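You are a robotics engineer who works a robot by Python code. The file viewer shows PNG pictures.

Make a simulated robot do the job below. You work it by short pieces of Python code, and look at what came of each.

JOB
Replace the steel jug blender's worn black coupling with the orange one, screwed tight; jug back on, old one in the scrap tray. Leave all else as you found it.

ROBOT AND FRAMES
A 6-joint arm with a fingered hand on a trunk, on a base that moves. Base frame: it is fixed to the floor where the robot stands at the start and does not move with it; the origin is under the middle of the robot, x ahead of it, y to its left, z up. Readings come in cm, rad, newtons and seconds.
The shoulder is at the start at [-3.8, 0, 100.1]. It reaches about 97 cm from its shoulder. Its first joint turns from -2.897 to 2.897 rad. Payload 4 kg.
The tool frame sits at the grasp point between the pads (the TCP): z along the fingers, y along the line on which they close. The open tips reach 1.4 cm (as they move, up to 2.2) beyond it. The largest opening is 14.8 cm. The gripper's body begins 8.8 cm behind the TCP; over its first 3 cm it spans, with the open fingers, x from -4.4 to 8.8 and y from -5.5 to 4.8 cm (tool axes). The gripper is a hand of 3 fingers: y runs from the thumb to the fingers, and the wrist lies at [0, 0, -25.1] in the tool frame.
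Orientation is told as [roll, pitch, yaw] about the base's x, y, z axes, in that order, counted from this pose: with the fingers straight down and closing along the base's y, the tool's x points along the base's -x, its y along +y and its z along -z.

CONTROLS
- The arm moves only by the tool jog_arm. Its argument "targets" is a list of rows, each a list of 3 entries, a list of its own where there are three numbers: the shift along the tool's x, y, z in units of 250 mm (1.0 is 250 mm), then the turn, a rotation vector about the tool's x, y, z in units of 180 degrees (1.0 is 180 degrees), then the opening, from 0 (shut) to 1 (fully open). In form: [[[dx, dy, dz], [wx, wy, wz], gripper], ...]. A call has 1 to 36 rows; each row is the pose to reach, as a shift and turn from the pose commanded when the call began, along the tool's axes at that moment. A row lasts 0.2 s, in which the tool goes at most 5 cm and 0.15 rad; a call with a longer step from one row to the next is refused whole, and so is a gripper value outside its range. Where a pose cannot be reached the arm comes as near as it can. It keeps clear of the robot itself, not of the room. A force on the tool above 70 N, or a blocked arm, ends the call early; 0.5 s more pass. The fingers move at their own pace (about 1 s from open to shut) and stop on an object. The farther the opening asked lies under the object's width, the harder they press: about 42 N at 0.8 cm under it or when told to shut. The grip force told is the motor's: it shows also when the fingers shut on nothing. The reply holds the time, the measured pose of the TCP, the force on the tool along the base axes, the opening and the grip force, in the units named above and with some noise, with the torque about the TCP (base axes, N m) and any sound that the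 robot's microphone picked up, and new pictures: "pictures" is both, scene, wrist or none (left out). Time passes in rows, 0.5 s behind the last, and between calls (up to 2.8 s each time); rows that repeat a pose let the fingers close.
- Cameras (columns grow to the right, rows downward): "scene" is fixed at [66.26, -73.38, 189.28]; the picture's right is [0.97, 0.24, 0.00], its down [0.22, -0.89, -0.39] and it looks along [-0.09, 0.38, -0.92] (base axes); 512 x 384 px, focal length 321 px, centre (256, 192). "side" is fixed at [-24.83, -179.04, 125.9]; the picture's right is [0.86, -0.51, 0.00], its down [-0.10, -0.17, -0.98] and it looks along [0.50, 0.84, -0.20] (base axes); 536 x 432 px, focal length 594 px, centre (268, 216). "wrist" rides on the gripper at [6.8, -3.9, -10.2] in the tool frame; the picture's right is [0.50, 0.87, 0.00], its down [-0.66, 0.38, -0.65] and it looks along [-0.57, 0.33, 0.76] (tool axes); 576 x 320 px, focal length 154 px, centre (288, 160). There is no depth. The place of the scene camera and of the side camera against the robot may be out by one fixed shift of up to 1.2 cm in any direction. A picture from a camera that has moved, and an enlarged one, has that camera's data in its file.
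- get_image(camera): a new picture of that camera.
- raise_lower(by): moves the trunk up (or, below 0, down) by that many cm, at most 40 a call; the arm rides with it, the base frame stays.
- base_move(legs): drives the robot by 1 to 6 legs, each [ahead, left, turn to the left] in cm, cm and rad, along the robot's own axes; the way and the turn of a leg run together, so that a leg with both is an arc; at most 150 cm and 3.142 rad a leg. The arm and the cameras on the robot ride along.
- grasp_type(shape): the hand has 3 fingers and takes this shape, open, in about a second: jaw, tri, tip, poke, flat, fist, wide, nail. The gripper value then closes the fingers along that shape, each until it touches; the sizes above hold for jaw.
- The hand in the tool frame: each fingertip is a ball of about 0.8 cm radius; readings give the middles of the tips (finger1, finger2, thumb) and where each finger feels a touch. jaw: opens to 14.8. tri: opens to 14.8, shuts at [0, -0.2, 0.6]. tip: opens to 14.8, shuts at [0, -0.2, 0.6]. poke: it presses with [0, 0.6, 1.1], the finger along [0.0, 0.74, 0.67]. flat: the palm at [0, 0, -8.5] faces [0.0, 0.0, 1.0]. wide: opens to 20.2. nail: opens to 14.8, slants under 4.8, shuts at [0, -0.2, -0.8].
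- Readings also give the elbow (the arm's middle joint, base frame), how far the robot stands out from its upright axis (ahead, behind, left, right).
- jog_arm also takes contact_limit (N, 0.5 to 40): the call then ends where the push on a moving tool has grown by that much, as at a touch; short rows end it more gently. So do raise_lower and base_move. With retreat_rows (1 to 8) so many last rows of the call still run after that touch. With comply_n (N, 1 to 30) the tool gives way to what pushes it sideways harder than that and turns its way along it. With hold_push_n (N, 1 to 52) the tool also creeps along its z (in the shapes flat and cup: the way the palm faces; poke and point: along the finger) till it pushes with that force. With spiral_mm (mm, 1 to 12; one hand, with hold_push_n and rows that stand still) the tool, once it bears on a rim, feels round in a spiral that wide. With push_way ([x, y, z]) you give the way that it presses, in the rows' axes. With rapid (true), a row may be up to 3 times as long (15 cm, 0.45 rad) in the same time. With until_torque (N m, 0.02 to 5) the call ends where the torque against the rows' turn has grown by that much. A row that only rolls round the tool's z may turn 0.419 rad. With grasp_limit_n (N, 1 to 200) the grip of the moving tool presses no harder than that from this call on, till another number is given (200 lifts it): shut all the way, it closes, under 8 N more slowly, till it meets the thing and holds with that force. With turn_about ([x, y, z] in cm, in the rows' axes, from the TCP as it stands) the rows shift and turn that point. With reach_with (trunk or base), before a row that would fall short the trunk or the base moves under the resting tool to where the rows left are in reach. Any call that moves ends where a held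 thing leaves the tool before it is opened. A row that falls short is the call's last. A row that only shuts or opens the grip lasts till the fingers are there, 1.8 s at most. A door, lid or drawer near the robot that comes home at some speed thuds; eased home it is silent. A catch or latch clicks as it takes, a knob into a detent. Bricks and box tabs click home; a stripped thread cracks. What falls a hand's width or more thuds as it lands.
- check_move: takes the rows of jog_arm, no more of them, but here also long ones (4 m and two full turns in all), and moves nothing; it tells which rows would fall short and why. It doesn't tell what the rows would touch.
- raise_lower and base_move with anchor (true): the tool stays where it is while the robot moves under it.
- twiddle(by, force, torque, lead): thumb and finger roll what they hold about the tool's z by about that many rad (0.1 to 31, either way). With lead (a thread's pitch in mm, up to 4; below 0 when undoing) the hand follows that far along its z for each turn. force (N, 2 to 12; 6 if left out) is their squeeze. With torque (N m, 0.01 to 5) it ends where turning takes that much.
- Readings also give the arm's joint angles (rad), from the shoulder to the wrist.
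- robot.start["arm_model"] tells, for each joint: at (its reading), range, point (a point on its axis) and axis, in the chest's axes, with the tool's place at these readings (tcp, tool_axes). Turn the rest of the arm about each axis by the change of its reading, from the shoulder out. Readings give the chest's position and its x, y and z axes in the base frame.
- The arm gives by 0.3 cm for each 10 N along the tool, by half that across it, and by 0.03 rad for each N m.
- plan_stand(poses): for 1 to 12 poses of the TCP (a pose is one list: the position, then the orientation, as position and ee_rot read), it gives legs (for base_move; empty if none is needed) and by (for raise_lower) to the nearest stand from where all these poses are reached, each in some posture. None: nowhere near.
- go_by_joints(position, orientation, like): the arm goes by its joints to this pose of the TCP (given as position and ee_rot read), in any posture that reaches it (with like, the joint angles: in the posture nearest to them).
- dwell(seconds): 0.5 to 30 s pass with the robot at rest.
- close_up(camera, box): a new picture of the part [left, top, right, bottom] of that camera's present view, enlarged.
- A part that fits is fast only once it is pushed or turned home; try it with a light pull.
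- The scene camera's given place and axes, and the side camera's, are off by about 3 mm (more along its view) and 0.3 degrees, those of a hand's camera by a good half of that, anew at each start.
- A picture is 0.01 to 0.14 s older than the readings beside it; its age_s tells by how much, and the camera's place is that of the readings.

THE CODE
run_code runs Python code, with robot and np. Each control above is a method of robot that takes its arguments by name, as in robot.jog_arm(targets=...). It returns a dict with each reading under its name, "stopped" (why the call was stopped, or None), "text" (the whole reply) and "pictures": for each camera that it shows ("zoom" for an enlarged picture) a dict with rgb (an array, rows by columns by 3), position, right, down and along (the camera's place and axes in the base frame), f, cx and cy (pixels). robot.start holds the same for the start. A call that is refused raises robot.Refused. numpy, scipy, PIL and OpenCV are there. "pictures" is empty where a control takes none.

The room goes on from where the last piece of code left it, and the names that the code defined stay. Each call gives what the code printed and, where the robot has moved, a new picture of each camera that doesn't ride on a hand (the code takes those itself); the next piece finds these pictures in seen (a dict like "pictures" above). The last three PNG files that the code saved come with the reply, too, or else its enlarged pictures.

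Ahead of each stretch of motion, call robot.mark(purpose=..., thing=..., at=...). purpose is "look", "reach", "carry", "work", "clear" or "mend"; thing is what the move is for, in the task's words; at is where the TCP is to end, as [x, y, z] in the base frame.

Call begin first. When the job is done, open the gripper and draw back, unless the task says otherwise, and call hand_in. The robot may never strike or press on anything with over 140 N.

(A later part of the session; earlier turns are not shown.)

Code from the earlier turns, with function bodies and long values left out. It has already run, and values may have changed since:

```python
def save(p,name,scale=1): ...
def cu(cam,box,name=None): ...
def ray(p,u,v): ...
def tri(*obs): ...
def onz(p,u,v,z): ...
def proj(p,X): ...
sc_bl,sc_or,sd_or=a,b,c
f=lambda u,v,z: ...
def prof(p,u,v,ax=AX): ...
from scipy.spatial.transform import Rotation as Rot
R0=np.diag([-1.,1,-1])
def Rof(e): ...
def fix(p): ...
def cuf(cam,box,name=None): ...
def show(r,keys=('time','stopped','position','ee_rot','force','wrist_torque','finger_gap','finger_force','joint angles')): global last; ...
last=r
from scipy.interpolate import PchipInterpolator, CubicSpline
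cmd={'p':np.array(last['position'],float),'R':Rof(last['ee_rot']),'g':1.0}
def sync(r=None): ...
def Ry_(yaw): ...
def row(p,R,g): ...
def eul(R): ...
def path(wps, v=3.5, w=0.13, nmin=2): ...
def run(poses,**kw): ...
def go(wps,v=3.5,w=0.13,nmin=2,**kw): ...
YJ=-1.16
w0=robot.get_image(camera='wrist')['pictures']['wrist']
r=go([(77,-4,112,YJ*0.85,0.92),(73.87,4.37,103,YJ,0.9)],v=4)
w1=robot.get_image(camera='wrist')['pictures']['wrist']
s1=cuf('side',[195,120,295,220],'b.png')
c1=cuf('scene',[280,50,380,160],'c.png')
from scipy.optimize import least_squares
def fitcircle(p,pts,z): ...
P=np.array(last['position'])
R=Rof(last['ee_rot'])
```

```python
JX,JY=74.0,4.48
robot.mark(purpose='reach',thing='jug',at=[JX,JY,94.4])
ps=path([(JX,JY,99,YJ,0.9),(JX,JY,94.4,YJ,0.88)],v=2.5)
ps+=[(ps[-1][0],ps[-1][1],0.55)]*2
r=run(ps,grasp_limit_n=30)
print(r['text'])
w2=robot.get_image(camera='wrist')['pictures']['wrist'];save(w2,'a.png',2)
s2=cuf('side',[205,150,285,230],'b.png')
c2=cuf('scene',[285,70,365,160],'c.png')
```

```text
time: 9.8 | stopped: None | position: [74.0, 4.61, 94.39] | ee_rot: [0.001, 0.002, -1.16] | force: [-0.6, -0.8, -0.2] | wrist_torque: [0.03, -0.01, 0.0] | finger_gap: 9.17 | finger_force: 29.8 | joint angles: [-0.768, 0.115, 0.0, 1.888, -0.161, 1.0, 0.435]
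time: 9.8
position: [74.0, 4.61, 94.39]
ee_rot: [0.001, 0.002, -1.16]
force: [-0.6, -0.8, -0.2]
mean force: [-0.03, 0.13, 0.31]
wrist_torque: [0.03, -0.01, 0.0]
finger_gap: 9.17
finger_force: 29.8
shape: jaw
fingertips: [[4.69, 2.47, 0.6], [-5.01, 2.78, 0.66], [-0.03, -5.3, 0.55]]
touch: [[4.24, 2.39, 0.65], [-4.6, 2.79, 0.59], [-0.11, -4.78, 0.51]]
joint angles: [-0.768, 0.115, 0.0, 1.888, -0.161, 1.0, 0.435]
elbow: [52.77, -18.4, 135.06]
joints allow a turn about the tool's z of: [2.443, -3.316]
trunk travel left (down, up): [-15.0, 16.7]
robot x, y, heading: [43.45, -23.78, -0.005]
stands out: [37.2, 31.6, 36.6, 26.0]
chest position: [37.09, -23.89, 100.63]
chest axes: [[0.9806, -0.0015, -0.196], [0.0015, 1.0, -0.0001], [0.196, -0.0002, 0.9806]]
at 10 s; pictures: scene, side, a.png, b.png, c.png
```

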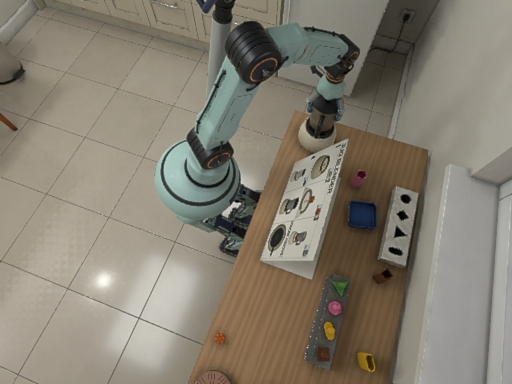

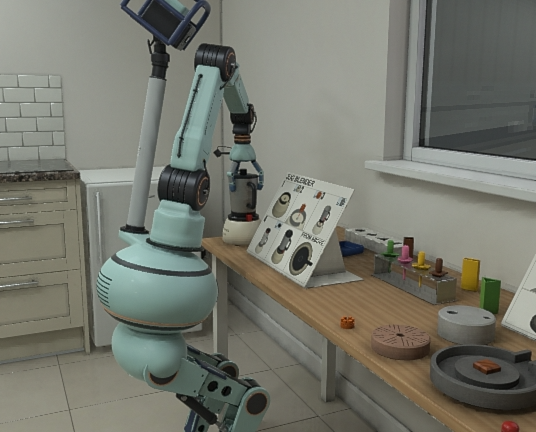

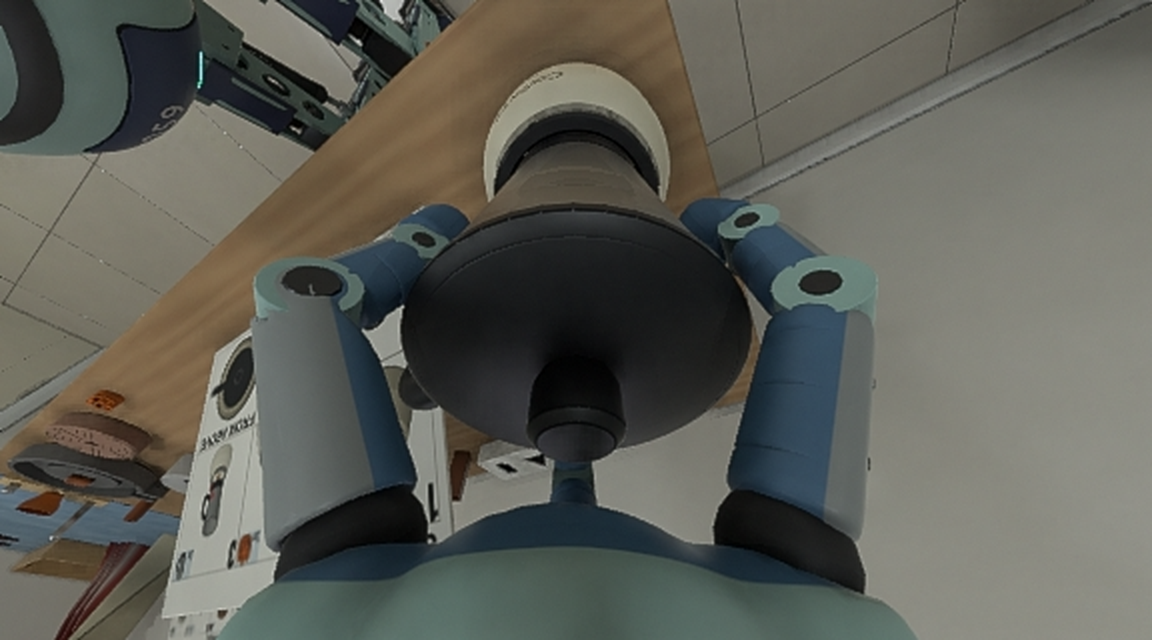

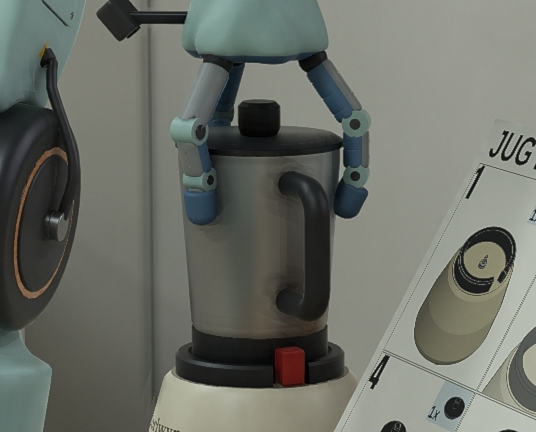

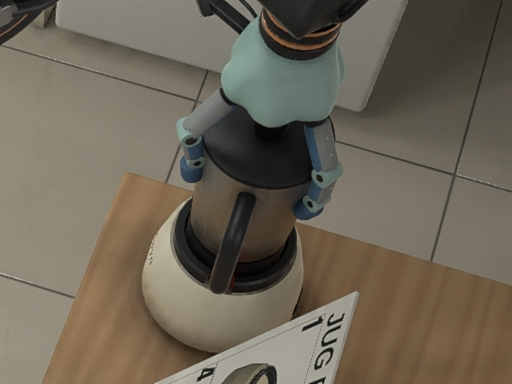

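```python
G0=dict(p=np.array(last['position']),e=np.array(last['ee_rot']),tips=np.array(last['fingertips']))
s_seat=s2;c_seat=c2;w_seat=w2
robot.mark(purpose='carry',thing='jug',at=[93.5,3.8,86.3])
r=go([(JX,JY,100.0,YJ,0.55)],v=1.2,contact_limit=18)
print(r['text'])
s3=cuf('side',[205,150,285,230],'b.png')
c3=cuf('scene',[285,70,365,160],'c.png')
w3=cu('wrist',[220,10,360,110],'a.png')
```

```text
time: 12.5 | stopped: None | position: [73.9, 4.63, 100.01] | ee_rot: [0.0, 0.006, -1.161] | force: [0.5, 0.0, -5.5] | wrist_torque: [0.09, 0.02, 0.0] | finger_gap: 9.18 | finger_force: 30.1 | joint angles: [-0.785, 0.058, 0.0, 1.794, -0.148, 1.152, 0.424]
time: 12.5
position: [73.9, 4.63, 100.01]
ee_rot: [0.0, 0.006, -1.161]
force: [0.5, 0.0, -5.5]
wrist_torque: [0.09, 0.02, 0.0]
finger_gap: 9.18
finger_force: 30.1
shape: jaw
fingertips: [[4.64, 2.73, 0.62], [-5.06, 2.83, 0.59], [0.01, -5.15, 0.62]]
touch: [[4.2, 2.52, 0.62], [-4.6, 2.67, 0.55], [-0.03, -4.78, 0.49]]
joint angles: [-0.785, 0.058, 0.0, 1.794, -0.148, 1.152, 0.424]
elbow: [51.36, -19.76, 135.45]
joints allow a turn about the tool's z of: [2.443, -3.316]
trunk travel left (down, up): [-15.0, 16.7]
robot x, y, heading: [43.45, -23.78, -0.005]
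stands out: [37.2, 31.6, 36.5, 26.0]
chest position: [37.11, -23.89, 100.63]
chest axes: [[0.9806, -0.0015, -0.1962], [0.0016, 1.0, -0.0001], [0.1962, -0.0002, 0.9806]]
at 12 s; pictures: scene, side, b.png, c.png, a.png
```

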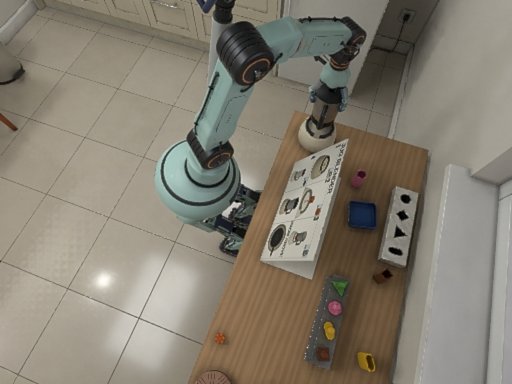

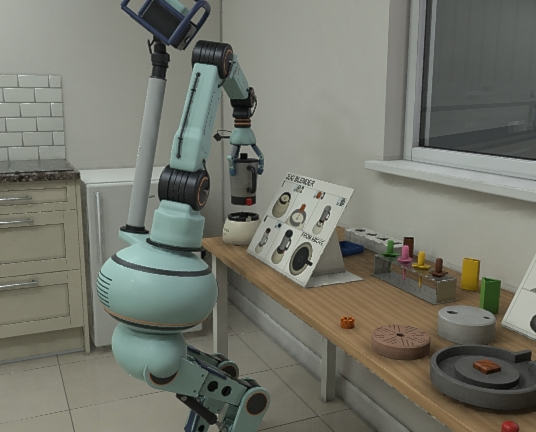

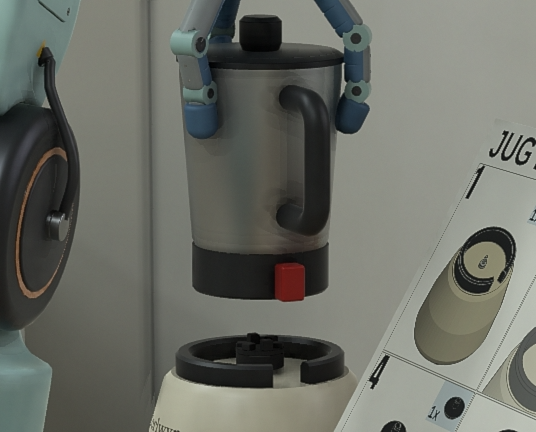

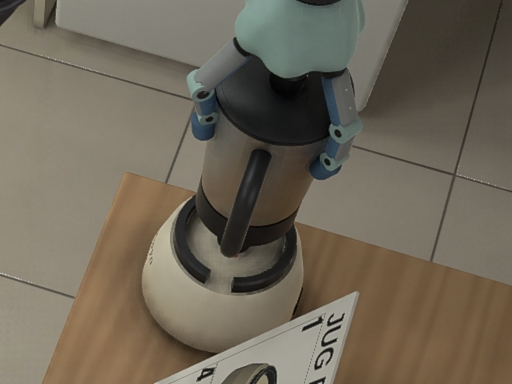

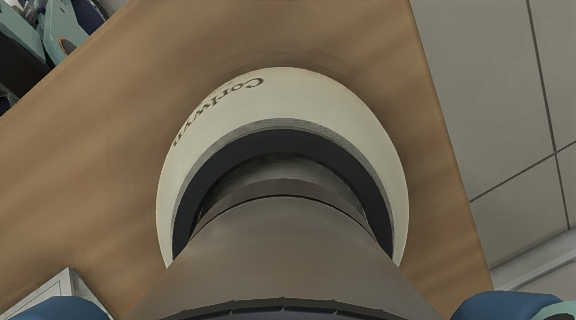

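```python
PX,PY=93.5,3.8
robot.mark(purpose='carry',thing='jug',at=[PX,PY,86.3])
r=go([(84,4.2,99.9,YJ,0.55),(92.3,3.85,95.5,YJ,0.55),(PX,PY,87.6,YJ,0.55)],v=3)
r=go([(PX,PY,85.7,YJ,0.55)],v=0.35,contact_limit=5)
print(r['text'])
c4=cuf('scene',[290,100,400,190],'a.png')
s4=cuf('side',[215,195,275,245],'b.png')
c5=cuf('scene',[295,105,345,155],'c.png')
```

```text
time: 15.2 | stopped: None | position: [93.52, 3.99, 87.59] | ee_rot: [0.001, 0.0, -1.161] | force: [0.0, -0.3, -6.0] | wrist_torque: [0.11, 0.03, -0.03] | finger_gap: 9.13 | finger_force: 30.2 | joint angles: [-0.511, 0.56, 0.0, 1.319, -0.11, 1.089, 0.141]
time: 17.0 | stopped: None | position: [93.45, 3.86, 85.94] | ee_rot: [0.001, -0.002, -1.159] | force: [1.8, 0.4, -1.2] | wrist_torque: [0.1, 0.0, -0.01] | finger_gap: 9.1 | finger_force: 30.1 | joint angles: [-0.506, 0.578, 0.0, 1.339, -0.112, 1.052, 0.14]
time: 17.0
position: [93.45, 3.86, 85.94]
ee_rot: [0.001, -0.002, -1.159]
force: [1.8, 0.4, -1.2]
wrist_torque: [0.1, 0.0, -0.01]
finger_gap: 9.1
finger_force: 30.1
shape: jaw
fingertips: [[4.64, 2.73, 0.62], [-5.08, 2.93, 0.67], [-0.01, -5.11, 0.52]]
touch: [[4.17, 2.59, 0.6], [-4.82, 2.76, 0.66], [-0.2, -4.82, 0.46]]
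joint angles: [-0.506, 0.578, 0.0, 1.339, -0.112, 1.052, 0.14]
elbow: [66.09, -12.49, 124.78]
joints allow a turn about the tool's z of: [2.793, -3.142]
trunk travel left (down, up): [-15.0, 16.7]
robot x, y, heading: [43.45, -23.78, -0.005]
stands out: [56.8, 31.6, 36.4, 26.0]
chest position: [37.11, -23.89, 100.64]
chest axes: [[0.9806, -0.0015, -0.1961], [0.0016, 1.0, 0.0], [0.1961, -0.0003, 0.9806]]
at 17 s; pictures: scene, side, a.png, b.png, c.png
```

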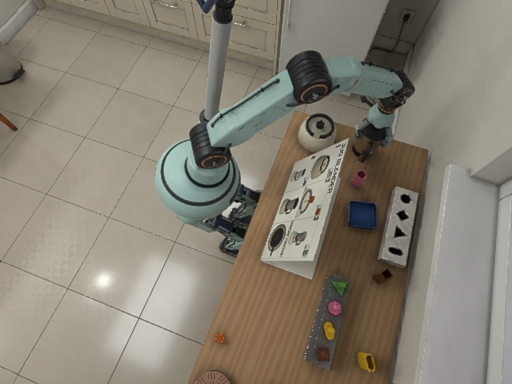

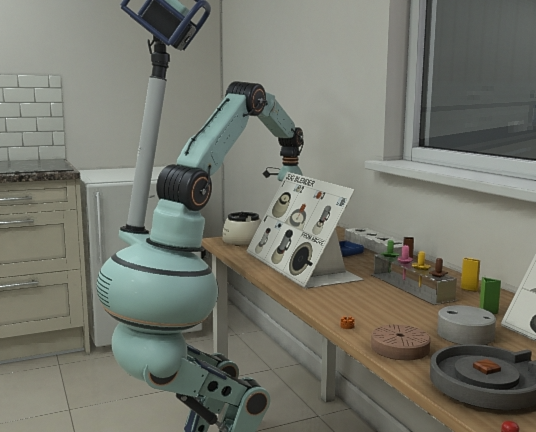

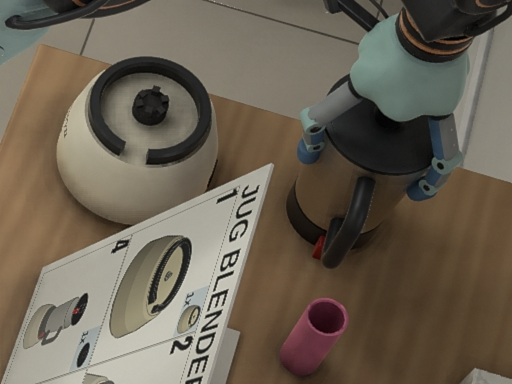

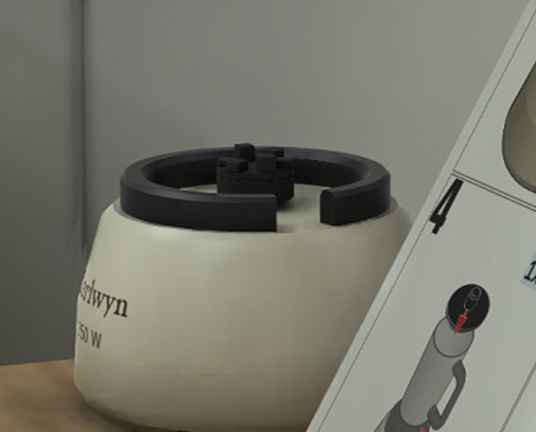

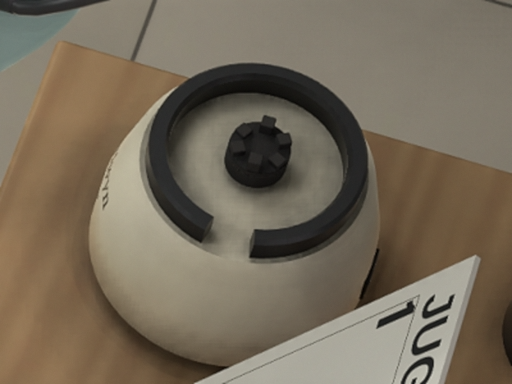

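```python
G1=dict(p=np.array(last['position']),e=np.array(last['ee_rot']),tips=np.array(last['fingertips']),cmd=cmd['p'].copy())
print('tall tooth',tri((c5,269,121),(s4,243,146)))
print('front tooth',tri((c5,255,159),(s4,267,159)))
print('left tooth',tri((c5,238,146),(s4,232,161)))
print('slot L',tri((c5,212,218),(s4,275,196)), 'slot R',tri((c5,254,232),(s4,327,192)))
A2=np.array([73.95,4.4])
for n,(u,v) in dict(cL=(216,170),cR=(294,170),cLb=(216,195),cRb=(294,195),ringL=(120,180),ringR=(390,178),ringLb=(119,207),plat=(113,207)).items(): print(n,prof(s4,u,v,A2))
print(fitcircle(c5,[(146,155),(255,63),(367,160),(300,82-8),(180,90)],83.5))
print(fitcircle(c5,[(225,155),(291,155),(258,122),(240,128),(280,130)],83.7))
s4b=cuf('side',[230,203,256,224],'a.png')
c5b=cuf('scene',[307,113,333,133],'b.png')
o=fix(sd_or);o2=fix(sc_or)
OA=tri((o2,241.5,130),(o,240,167))[0];print(OA)
for n,(u,v) in dict(L=(200,185),R=(280,185),Lb=(200,212),Rb=(279,212),toothL=(202,164)).items(): print(n,prof(o,u,v,OA[:2]))
```

```text
tall tooth (array([73.99,  5.65, 84.7 ]), [0.08, 0.08])
front tooth (array([73.73,  3.22, 84.61]), [0.01, 0.01])
left tooth (array([72.67,  4.01, 84.45]), [0.14, 0.14])
slot L (array([72.24, -0.19, 83.81]), [0.01, 0.01]) slot R (array([74.44, -0.53, 83.81]), [0.01, 0.01])
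cL (-1.75, 83.95)
cR (1.47, 83.92)
cLb (-1.76, 82.89)
cRb (1.46, 82.87)
ringL (-5.7, 83.59)
ringR (5.43, 83.58)
ringLb (-5.76, 82.45)
plat (-6.01, 82.46)
(array([73.89,  4.32,  5.59]), np.float64(0.16))
(array([73.88,  4.44,  1.7 ]), np.float64(0.09))
[ 56.11 -78.18  75.75]
L (-1.65, 74.91)
R (1.54, 75.09)
Lb (-1.62, 73.76)
Rb (1.53, 73.94)
toothL (-1.59, 75.81)
at 17 s; pictures: a.png, b.png
```

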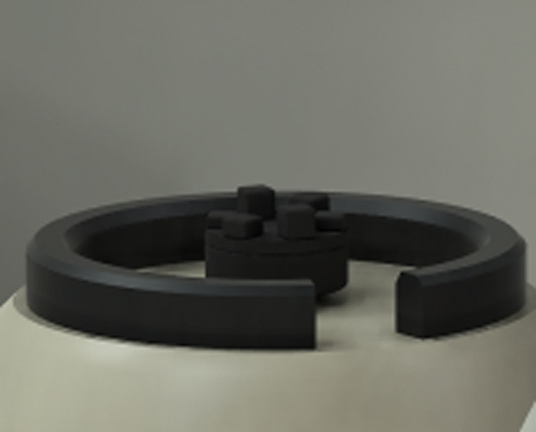

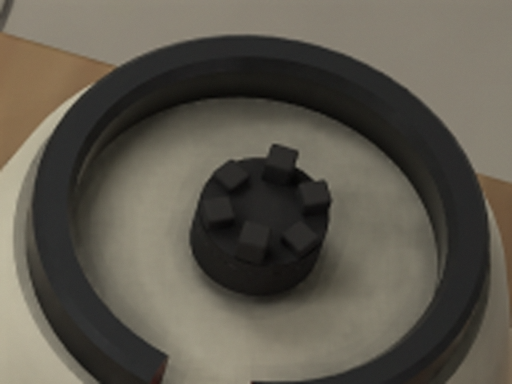

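```python
robot.mark(purpose='clear',thing='jug',at=[PX,PY,95])
r=robot.grasp_type(shape='tip');show(r);print(r['fingertips']);cmd['g']=1.0
CX,CY=73.92,4.42
robot.mark(purpose='reach',thing='worn black coupling',at=[CX,CY,84.2])
r=go([(PX,PY,91.5,YJ,1.0),(91.5,3.85,95.6,YJ,1.0),(83,4.1,96,YJ,0.7),(75,4.4,92.5,YJ,0.38),(CX,CY,87.5,YJ,0.32)],v=3.5)
print(r['fingertips'])
w4=robot.get_image(camera='wrist')['pictures']['wrist'];save(w4,'a.png',2)
wz4=cu('wrist',[228,90,348,190],'b.png')
s5=cuf('side',[215,180,275,230],'c.png')
```

```text
time: 17.9 | stopped: None | position: [93.49, 3.83, 85.68] | ee_rot: [0.0, -0.003, -1.159] | force: [-0.6, 0.1, 0.7] | wrist_torque: [-0.01, 0.0, -0.03] | finger_gap: 14.12 | finger_force: 0.0 | joint angles: [-0.506, 0.581, 0.0, 1.339, -0.113, 1.052, 0.141]
[[6.8, 3.85, 0.66], [-6.69, 3.86, 0.69], [-0.03, -8.13, 0.66]]
time: 20.6 | stopped: None | position: [74.03, 4.6, 87.55] | ee_rot: [0.0, 0.001, -1.162] | force: [0.1, 0.3, 0.2] | wrist_torque: [-0.02, -0.04, -0.03] | finger_gap: 5.1 | finger_force: 0.1 | joint angles: [-0.744, 0.215, 0.0, 1.972, -0.18, 0.817, 0.447]
[[2.83, 1.56, 0.58], [-2.77, 1.62, 0.62], [0.02, -3.51, 0.57]]
at 21 s; pictures: scene, side, a.png, b.png, c.png
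```

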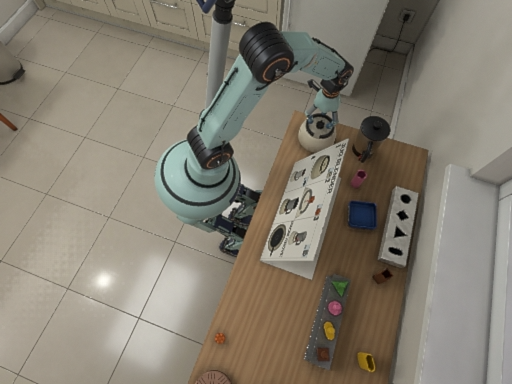

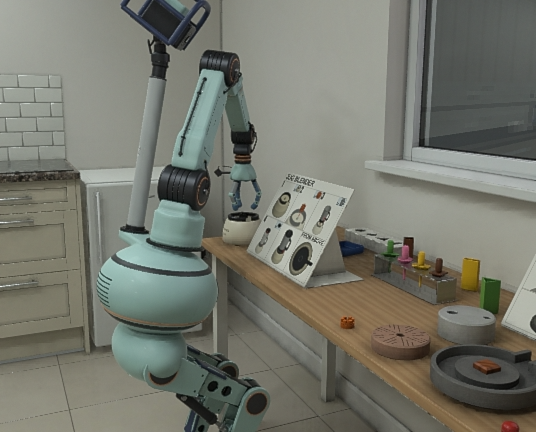

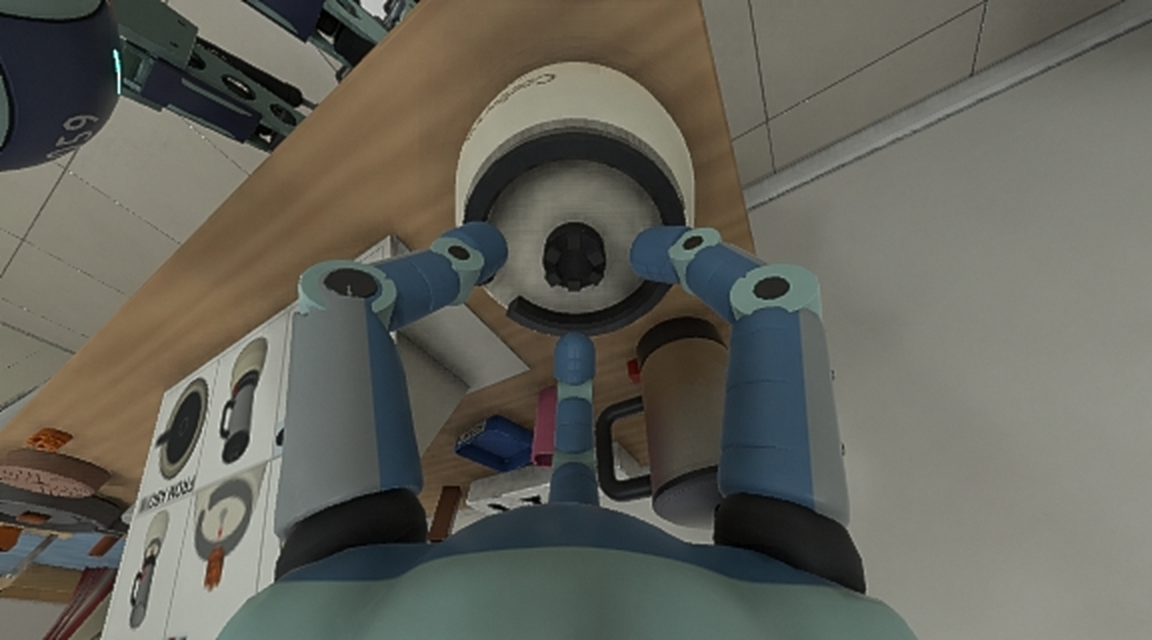

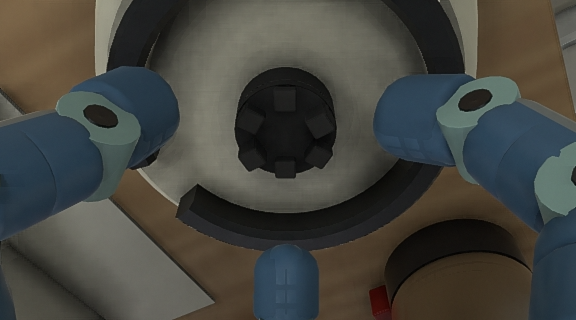

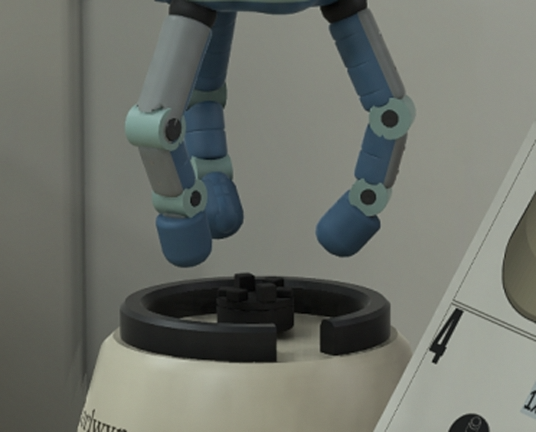

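```python
print('tall',tri((wz4,285,99),(c5,269,121),(s4,243,146)),tri((wz4,285,169),(c5,255,159),(s4,267,159)))
teeth=[(285,99),(320,124),(319,156),(285,169),(251,159),(250,121)]
for z in (84.3,84.5,84.7): print(z,fitcircle(wz4,teeth,z))
for z in (83.9,84.1): print(z,fitcircle(wz4,[(234.5,128),(336.5,128),(285,84)],z))
print(fitcircle(w4,[(574/2,159/2),(487/2,215/2),(660/2,215/2)],82.4))
P=np.array(last['position']);R=Rof(last['ee_rot'])
for t in last['fingertips']: print(proj(s5,P+R@np.array(t)).round(1),(proj(wz4,P+R@np.array(t))).round(1))
print(wz4['f'],s5['f'])
```

```text
tall (array([73.57,  5.26, 84.78]), [0.62, 0.52, 0.13]) (array([74.18,  3.65, 84.56]), [0.69, 0.54, 0.22])
84.3 (array([74.13,  4.26,  1.25]), np.float64(0.07))
84.5 (array([74.03,  4.34,  1.23]), np.float64(0.08))
84.7 (array([73.94,  4.41,  1.21]), np.float64(0.07))
83.9 (array([74.18,  4.28,  1.62]), np.float64(0.0))
84.1 (array([74.09,  4.35,  1.59]), np.float64(0.0))
(array([74.62,  3.9 ,  5.02]), np.float64(0.0))
[227.3 213.3] [404.7 125. ]
[334.8 228.4] [291.4 263.9]
[203.6 238.3] [167.3 121.3]
493.0 5127.5
at 21 s; pictures: none, as the robot has not moved
```

```python
def circ(t):
    t=np.array(t);A=2*(t[1:,:2]-t[0,:2]);b=(t[1:,:2]**2).sum(1)-(t[0,:2]**2).sum()
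    c=np.linalg.solve(A,b);return np.r_[c,t[:,2].mean()],np.linalg.norm(t[0,:2]-c)
def held(r=None):
    r=r or last
    c,rad=circ(r['fingertips']);X=np.array(r['position'])+Rof(r['ee_rot'])@c
    print('tips centre tool',c.round(2),'r',round(rad,2),'base',X.round(2),'touch',r.get('touch'));return c,X
robot.mark(purpose='reach',thing='worn black coupling',at=[74.2,4.4,84.15])
ps=path([(74.2,4.36,84.15,YJ,0.29)],v=1.5)
r=run(ps,contact_limit=8)
if not r['stopped']:
    r=run([(cmd['p'],cmd['R'],0.0)]*2,grasp_limit_n=25)
    print(r['text']);held()
wz5=cu('wrist',[228,90,348,190],'b.png')
s6=cuf('side',[215,190,275,240],'c.png')
```

```text
time: 22.4 | stopped: None | position: [74.34, 4.48, 84.21] | ee_rot: [0.0, 0.001, -1.162] | force: [0.5, 0.0, -0.3] | wrist_torque: [0.04, 0.01, 0.05] | finger_gap: 4.39 | finger_force: 0.0 | joint angles: [-0.728, 0.271, 0.0, 2.0, -0.194, 0.733, 0.45]
time: 24.7 | stopped: None | position: [74.16, 4.48, 84.12] | ee_rot: [0.0, 0.002, -1.162] | force: [0.2, -0.8, -2.3] | wrist_torque: [0.08, 0.0, 0.02] | finger_gap: 2.78 | finger_force: 17.3 | joint angles: [-0.728, 0.271, 0.0, 2.002, -0.192, 0.728, 0.45]
time: 24.7
position: [74.16, 4.48, 84.12]
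ee_rot: [0.0, 0.002, -1.162]
force: [0.2, -0.8, -2.3]
mean force: [-0.01, 0.44, 0.04]
wrist_torque: [0.08, 0.0, 0.02]
finger_gap: 2.78
finger_force: 17.3
shape: tip
fingertips: [[1.9, 1.06, 0.5], [-1.68, 0.99, 0.55], [0.02, -2.06, 0.52]]
touch: [[1.5, 0.89, 0.49], [-1.31, 0.68, 0.43], [-0.03, -1.44, 0.48]]
joint angles: [-0.728, 0.271, 0.0, 2.002, -0.192, 0.728, 0.45]
elbow: [56.81, -14.69, 132.64]
joints allow a turn about the tool's z of: [2.443, -3.491]
trunk travel left (down, up): [-15.0, 16.7]
robot x, y, heading: [43.45, -23.78, -0.005]
stands out: [36.4, 31.6, 36.5, 26.0]
chest position: [37.11, -23.88, 100.63]
chest axes: [[0.9806, -0.0016, -0.1962], [0.0016, 1.0, -0.0002], [0.1962, -0.0001, 0.9806]]
tips centre tool [0.13 0.   0.52] r 2.06 base [74.11  4.6  83.6 ] touch [[1.5, 0.89, 0.49], [-1.31, 0.68, 0.43], [-0.03, -1.44, 0.48]]
at 25 s; pictures: scene, side, b.png, c.png
```

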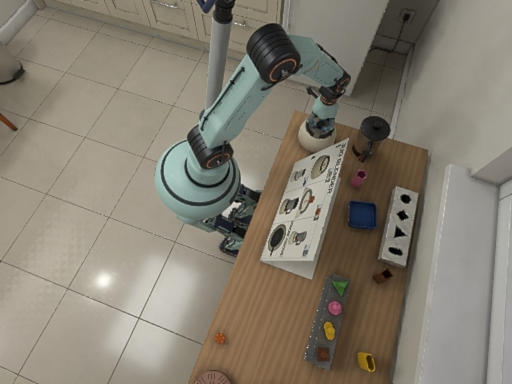

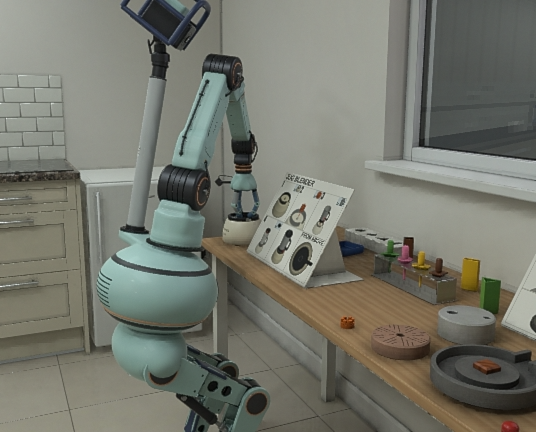

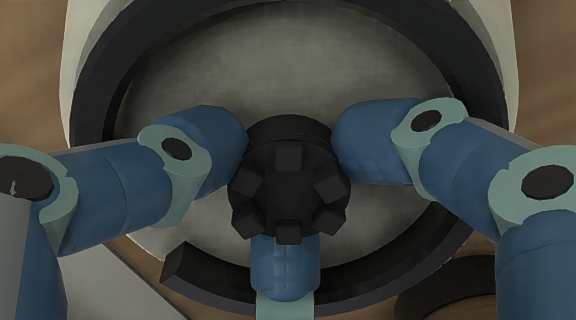

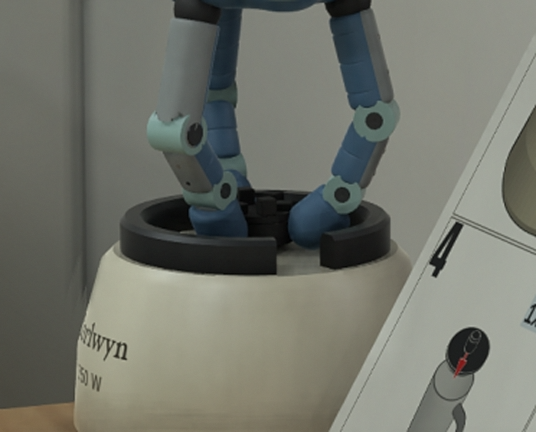

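```python
robot.mark(purpose='work',thing='worn black coupling',at=[74.2,4.4,84.3])
def roll(d,step=0.1,dz=0,g=None,**kw):
    g=cmd['g'] if g is None else g
    n=int(np.ceil(abs(d)/step));y0=eul(cmd['R'])[2]
    ps=[(cmd['p']+[0,0,dz*(i+1)/n],Rot.from_euler('z',d*(i+1)/n).as_matrix()@cmd['R'],g) for i in range(n)]
    return run(ps,**kw)
r=roll(0.8,0.08,dz=0.02,until_torque=0.35)
print(r['text']);held()
wz6=cu('wrist',[228,90,348,190],'b.png')
c6=cuf('scene',[295,105,345,155],'c.png')
s6=cuf('side',[215,195,275,245],'a.png')
```

```text
time: 28.4 | stopped: None | position: [74.55, 4.07, 84.52] | ee_rot: [0.004, -0.005, -0.359] | force: [9.7, -11.9, 6.1] | wrist_torque: [-0.01, 0.05, -0.03] | finger_gap: 1.26 | finger_force: 25.3 | joint angles: [-0.726, 0.262, 0.0, 1.998, -0.202, 0.737, -0.349]
time: 28.4
position: [74.55, 4.07, 84.52]
ee_rot: [0.004, -0.005, -0.359]
force: [9.7, -11.9, 6.1]
wrist_torque: [-0.01, 0.05, -0.03]
finger_gap: 1.26
finger_force: 25.3
shape: tip
fingertips: [[0.71, -1.23, -0.42], [-0.71, 0.7, 0.23], [-0.07, -0.39, 0.02]]
touch: [-, [-0.12, 0.61, 0.22], -]
joint angles: [-0.726, 0.262, 0.0, 1.998, -0.202, 0.737, -0.349]
elbow: [56.54, -14.89, 132.6]
joints allow a turn about the tool's z of: [3.316, -2.618]
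trunk travel left (down, up): [-15.0, 16.7]
robot x, y, heading: [43.45, -23.79, -0.005]
stands out: [36.5, 31.5, 36.2, 26.0]
chest position: [37.1, -24.04, 100.59]
chest axes: [[0.9805, -0.0015, -0.1967], [0.0018, 1.0, 0.0013], [0.1967, -0.0016, 0.9805]]
tips centre tool [ 4.37  2.95 -0.06] r 5.55 base [71.5   8.36 84.57] touch [None, [-0.12, 0.61, 0.22], None]
at 28 s; pictures: scene, side, b.png, c.png, a.png
```

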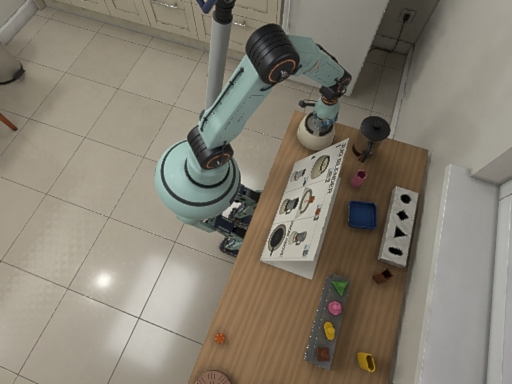

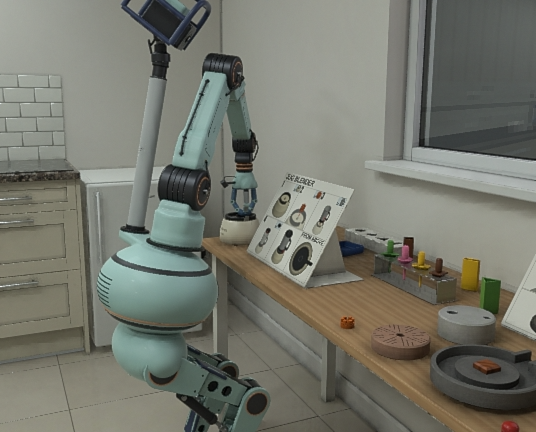

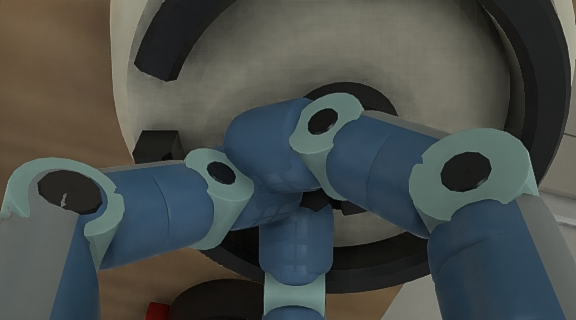

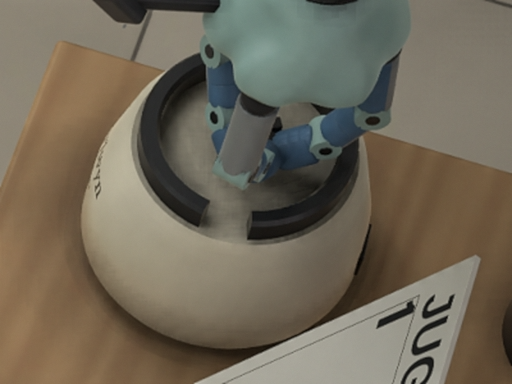

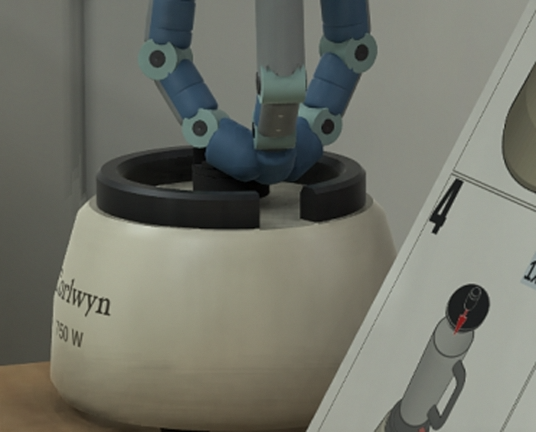

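```python
cc=cuf('scene',[295,100,345,150],'a.png')
w7=robot.get_image(camera='wrist')['pictures']['wrist'];save(w7,'b.png',2)
print('slot L',tri((c6,209,201),(s6,259,194)), 'slot R',tri((c6,251,212),(s6,307,190)))
print(fitcircle(c6,[(138,135),(160,85),(195,55),(358,150)],83.5))
for n,(u,v) in dict(ringL=(97,178),ringR=(366,178),cL=(192,178)).items(): print(n,prof(s6,u,v,A2))
print(Rof(last['ee_rot']).round(2))
```

```text
slot L (array([71.97,  0.76, 83.77]), [0.04, 0.04]) slot R (array([74.13,  0.64, 83.73]), [0.03, 0.03])
(array([73.29,  5.24,  5.58]), np.float64(0.16))
ringL (-6.65, 83.69)
ringR (4.43, 83.57)
cL (-2.74, 83.62)
[[-0.94  0.35  0.01]
 [ 0.35  0.94  0.  ]
 [-0.    0.   -1.  ]]
at 28 s; pictures: a.png, b.png
```

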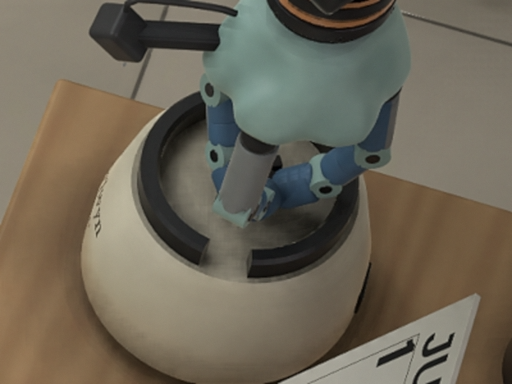

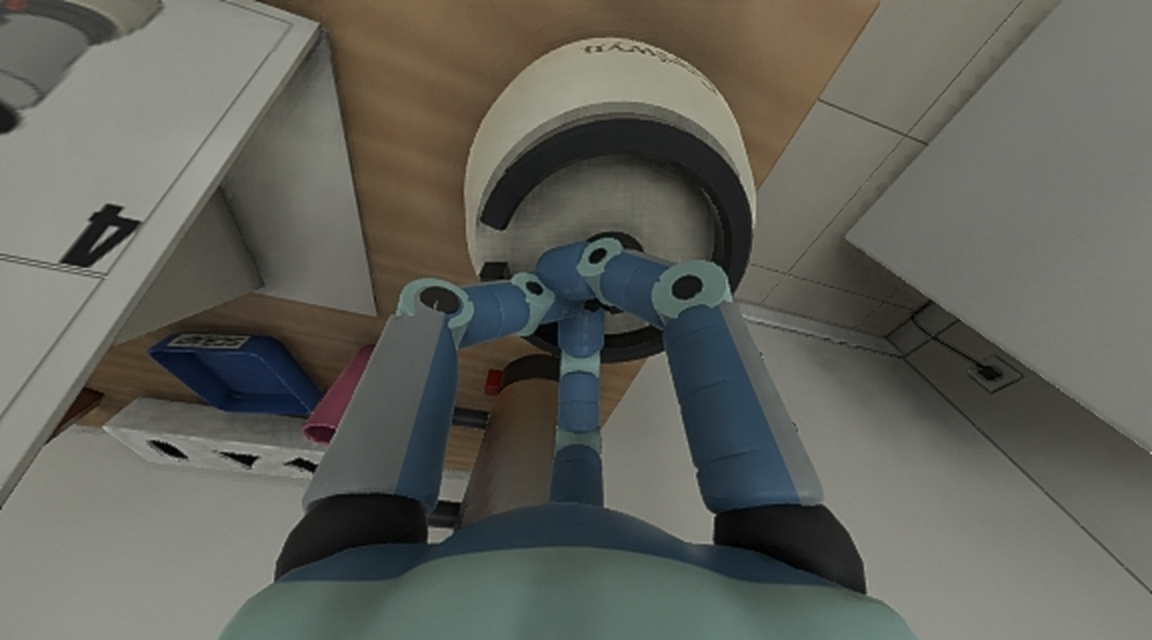

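```python
sync(); Y1=eul(cmd['R'])[2]
cmd['g']=0.0
robot.mark(purpose='mend',thing='worn black coupling',at=[73.6,5.45,86.6])
p0=cmd['p'].copy()
ps=[(p0+[0.1,-0.1,0.3],Ry_(Y1),0.0),(p0+[0.1,-0.1,0.8],Ry_(Y1),0.03),(p0+[0.1,-0.1,1.4],Ry_(Y1),0.1),(p0+[0,0.1,1.9],Ry_(Y1),0.2),(np.array([74.0,4.9,86.6]),Ry_(Y1),0.29),(np.array([73.55,5.5,86.6]),Ry_(Y1),0.3)]
r=run(ps,grasp_limit_n=12);print(r['text'])
wz7=cu('wrist',[228,90,348,190],'b.png')
c7=cuf('scene',[295,105,345,155],'c.png')
s7=cuf('side',[215,195,275,245],'a.png')
```

```text
time: 30.7 | stopped: None | position: [73.24, 5.79, 86.48] | ee_rot: [-0.001, 0.002, -0.357] | force: [0.0, -0.3, -0.4] | wrist_torque: [0.02, -0.03, 0.02] | finger_gap: 4.42 | finger_force: 0.1 | joint angles: [-0.778, 0.243, 0.0, 1.974, -0.194, 0.794, -0.309]
time: 30.7
position: [73.24, 5.79, 86.48]
ee_rot: [-0.001, 0.002, -0.357]
force: [0.0, -0.3, -0.4]
wrist_torque: [0.02, -0.03, 0.02]
finger_gap: 4.42
finger_force: 0.1
shape: tip
fingertips: [[2.57, 1.34, 0.62], [-2.65, 1.47, 0.63], [-0.02, -3.07, 0.65]]
joint angles: [-0.778, 0.243, 0.0, 1.974, -0.194, 0.794, -0.309]
elbow: [55.56, -15.05, 133.07]
joints allow a turn about the tool's z of: [3.316, -2.618]
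trunk travel left (down, up): [-15.0, 16.7]
robot x, y, heading: [43.45, -23.78, -0.005]
stands out: [36.3, 31.6, 36.4, 26.0]
chest position: [37.01, -23.85, 100.67]
chest axes: [[0.9806, -0.0015, -0.1961], [0.0016, 1.0, 0.0], [0.1961, -0.0003, 0.9806]]
at 31 s; pictures: scene, side, b.png, c.png, a.png
```

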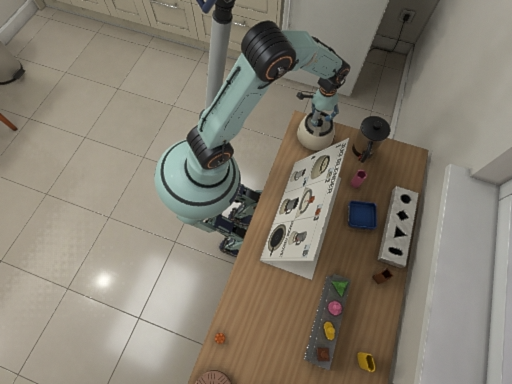

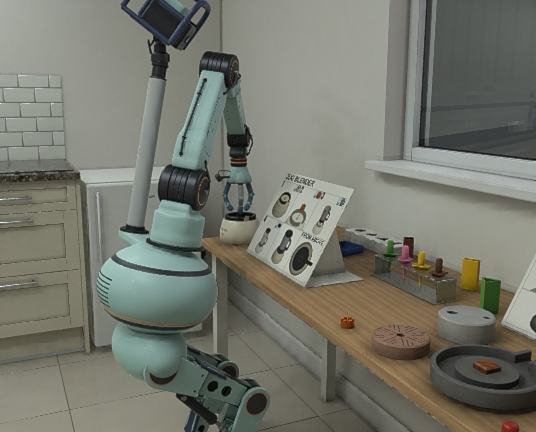

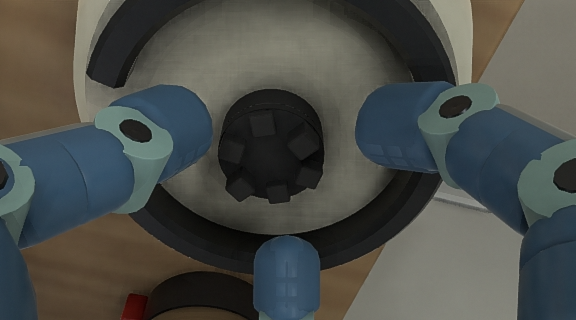

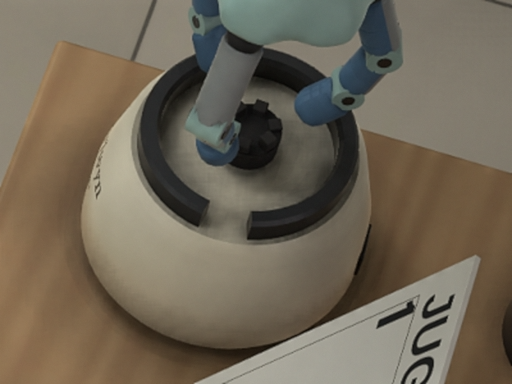

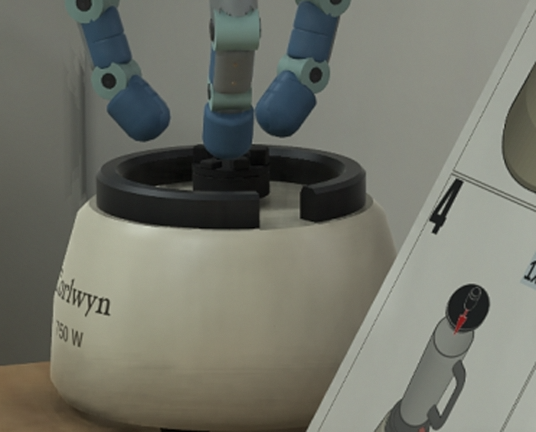

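```python
sync()
def teeth_az(p,pts,z=84.55):
    c,_=fitcircle(p,pts,z);out=[]
    for u,v in pts:
        X=onz(p,u,v,z);out.append(round(float(np.degrees(np.arctan2(X[1]-c[1],X[0]-c[0]))),1))
    print(c,out);return c
teeth_az(wz4,teeth)
teeth_az(wz5,[(288,157),(331,187),(329,220),(288,233),(246,222),(246,187)])
teeth_az(wz7,[(263,124),(303,146),(309,177),(279,194),(240,188),(231,150)])
z=cu('wrist',[262,112,306,160],'a.png')
z=cuf('scene',[310,113,327,130],'b.png')
```

```text
[74.01  4.35  1.23] [142.0, 76.8, 22.4, -34.8, -90.0, -156.1]
[74.2   4.49  1.2 ] [143.0, 73.8, 21.7, -36.0, -92.6, -148.1]
[73.52  5.29  1.21] [-165.1, 130.1, 76.9, 23.9, -35.3, -103.6]
at 31 s; pictures: a.png, b.png
```

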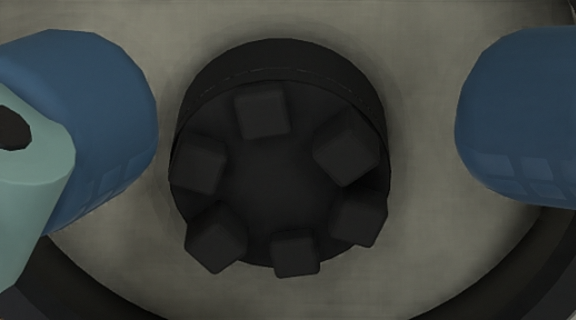

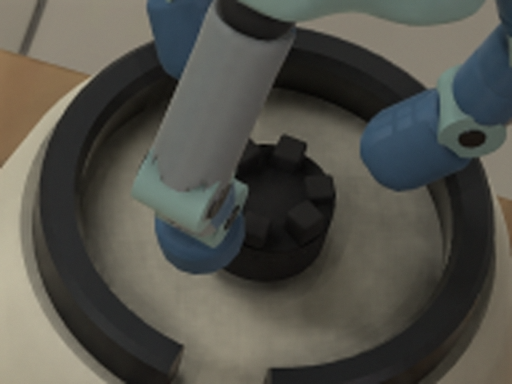

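```python
robot.mark(purpose='reach',thing='worn black coupling',at=[73.58,5.52,83.95])
r=go([(73.58,5.52,85.4,Y1,0.29),(73.58,5.52,83.95,Y1,0.27)],v=1.0,contact_limit=4)
held()
if not r['stopped']:
    robot.mark(purpose='work',thing='worn black coupling',at=[73.58,5.52,84.1])
    r=robot.twiddle(by=-6.28,force=6,torque=0.3,lead=-1.5);show(r);print(r['text']);held()
wz8=cu('wrist',[248,102,328,172],'b.png')
c8=cuf('scene',[295,105,345,155],'c.png')
s8=cuf('side',[215,195,275,245],'a.png')
```

```text
time: 32.6 | stopped: stopped in row 4: the force on the tool changed by as much as was asked; the commanded pose now lies on the row's line, as far along as the tool got | position: [73.38, 5.64, 84.05] | ee_rot: [-0.001, 0.002, -0.357] | force: [0.0, -0.1, 1.1] | wrist_torque: [0.02, 0.06, -0.01] | finger_gap: 4.02 | finger_force: 0.1 | joint angles: [-0.761, 0.283, 0.0, 1.993, -0.201, 0.735, -0.314]
time: 32.6
position: [73.38, 5.64, 84.05]
ee_rot: [-0.001, 0.002, -0.357]
force: [0.0, -0.1, 1.1]
wrist_torque: [0.02, 0.06, -0.01]
finger_gap: 4.02
finger_force: 0.1
shape: tip
fingertips: [[2.35, 1.41, 0.55], [-2.41, 1.35, 0.58], [0.04, -2.85, 0.62]]
touch: [[2.47, 1.44, 1.49], -, -]
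joint angles: [-0.761, 0.283, 0.0, 1.993, -0.201, 0.735, -0.314]
elbow: [56.85, -14.17, 132.44]
joints allow a turn about the tool's z of: [3.316, -2.618]
trunk travel left (down, up): [-15.0, 16.7]
robot x, y, heading: [43.45, -23.78, -0.005]
stands out: [36.5, 31.6, 36.4, 26.0]
chest position: [37.0, -23.85, 100.67]
chest axes: [[0.9806, -0.0015, -0.196], [0.0016, 1.0, 0.0], [0.196, -0.0003, 0.9806]]
stopped in row 4: the force on the tool changed by as much as was asked; the commanded pose now lies on the row's line, as far along as the tool got
tips centre tool [-0.01 -0.07  0.58] r 2.78 base [73.37  5.57 83.47] touch [[2.47, 1.44, 1.49], None, None]
at 33 s; pictures: scene, side, b.png, c.png, a.png
```

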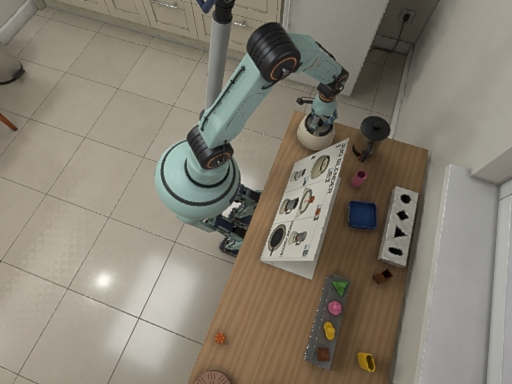

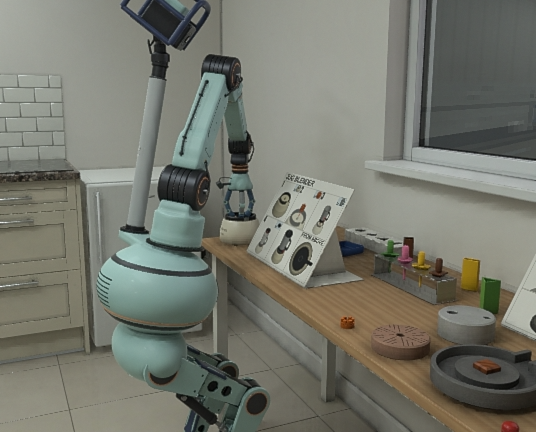

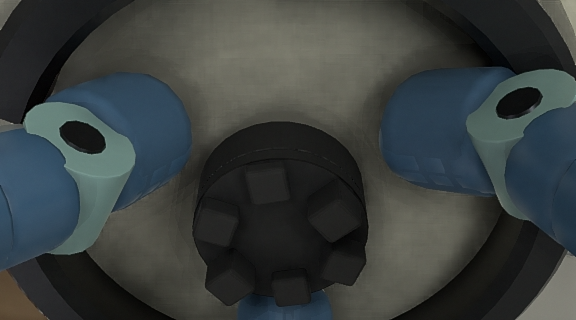

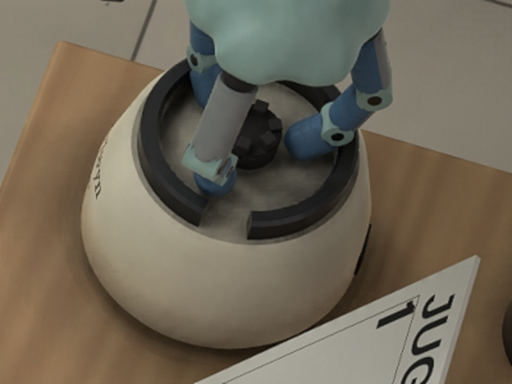

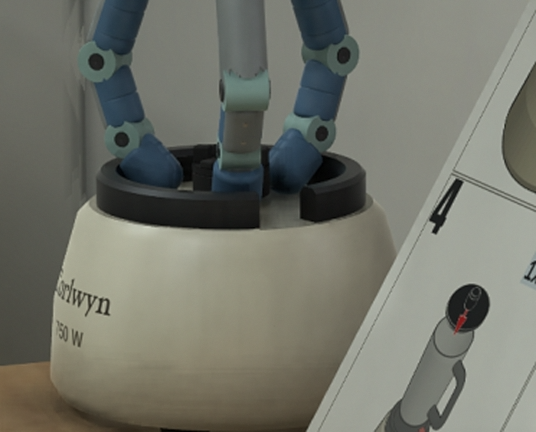

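```python
c=teeth_az(wz8,[(267,183),(335,213),(343,268),(291,286),(229,277),(215,223)],84.65)
print(fitcircle(wz8,[(192.5,225),(368,225),(280,158)],84.15))
tgt=np.array([73.56,5.48,84.2])
r=run([(tgt,Ry_(Y1),0.25)])
held()
robot.mark(purpose='work',thing='worn black coupling',at=[73.56,5.48,84.35])
r=robot.twiddle(by=-6.28,force=6,torque=0.3,lead=-1.5);show(r);print(r['text']);held()
wz9=cu('wrist',[248,102,328,172],'b.png')
c9=cuf('scene',[295,105,345,155],'c.png')
s9=cuf('side',[215,195,275,245],'a.png')
```

```text
[73.22  5.46  1.19] [-161.6, 132.1, 71.1, 20.6, -38.2, -100.4]
(array([73.43,  5.5 ,  1.59]), np.float64(0.0))
time: 33.2 | stopped: None | position: [73.57, 5.55, 84.05] | ee_rot: [-0.002, 0.002, -0.366] | force: [0.1, 0.4, -1.9] | wrist_torque: [0.0, -0.02, 0.02] | finger_gap: 3.59 | finger_force: 0.0 | joint angles: [-0.756, 0.281, 0.0, 1.99, -0.199, 0.738, -0.311]
tips centre tool [ 0.06 -0.07  0.41] r 2.19 base [73.49  5.51 83.64] touch [[1.39, 0.78, 0.32], [-1.35, 0.67, 0.4], [-0.01, -1.62, 0.3]]
time: 69.4 | stopped: None | position: [73.65, 5.44, 84.34] | ee_rot: [0.011, -0.004, -0.364] | force: [-0.8, -0.6, -0.8] | wrist_torque: [-0.03, -0.01, 0.0] | finger_gap: 3.96 | finger_force: 0.1 | joint angles: [-0.757, 0.271, 0.0, 2.002, -0.202, 0.724, -0.311]
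time: 69.4
position: [73.65, 5.44, 84.34]
ee_rot: [0.011, -0.004, -0.364]
force: [-0.8, -0.6, -0.8]
mean force: [0.27, 0.3, -0.36]
wrist_torque: [-0.03, -0.01, 0.0]
finger_gap: 3.96
finger_force: 0.1
shape: tip
fingertips: [[2.36, 1.36, 0.53], [-2.43, 1.42, 0.55], [0.06, -2.77, 0.64]]
joint angles: [-0.757, 0.271, 0.0, 2.002, -0.202, 0.724, -0.311]
elbow: [56.3, -14.56, 132.5]
trunk travel left (down, up): [-15.0, 16.7]
robot x, y, heading: [43.45, -23.78, -0.005]
stands out: [36.6, 31.6, 36.4, 26.0]
chest position: [37.01, -23.85, 100.67]
chest axes: [[0.9806, -0.0015, -0.196], [0.0016, 1.0, 0.0], [0.196, -0.0003, 0.9806]]
fingers rolled: -6.283
strokes: 4
tips centre tool [-0.05 -0.    0.57] r 2.77 base [73.7   5.42 83.77] touch None
at 69 s; pictures: scene, side, b.png, c.png, a.png
```

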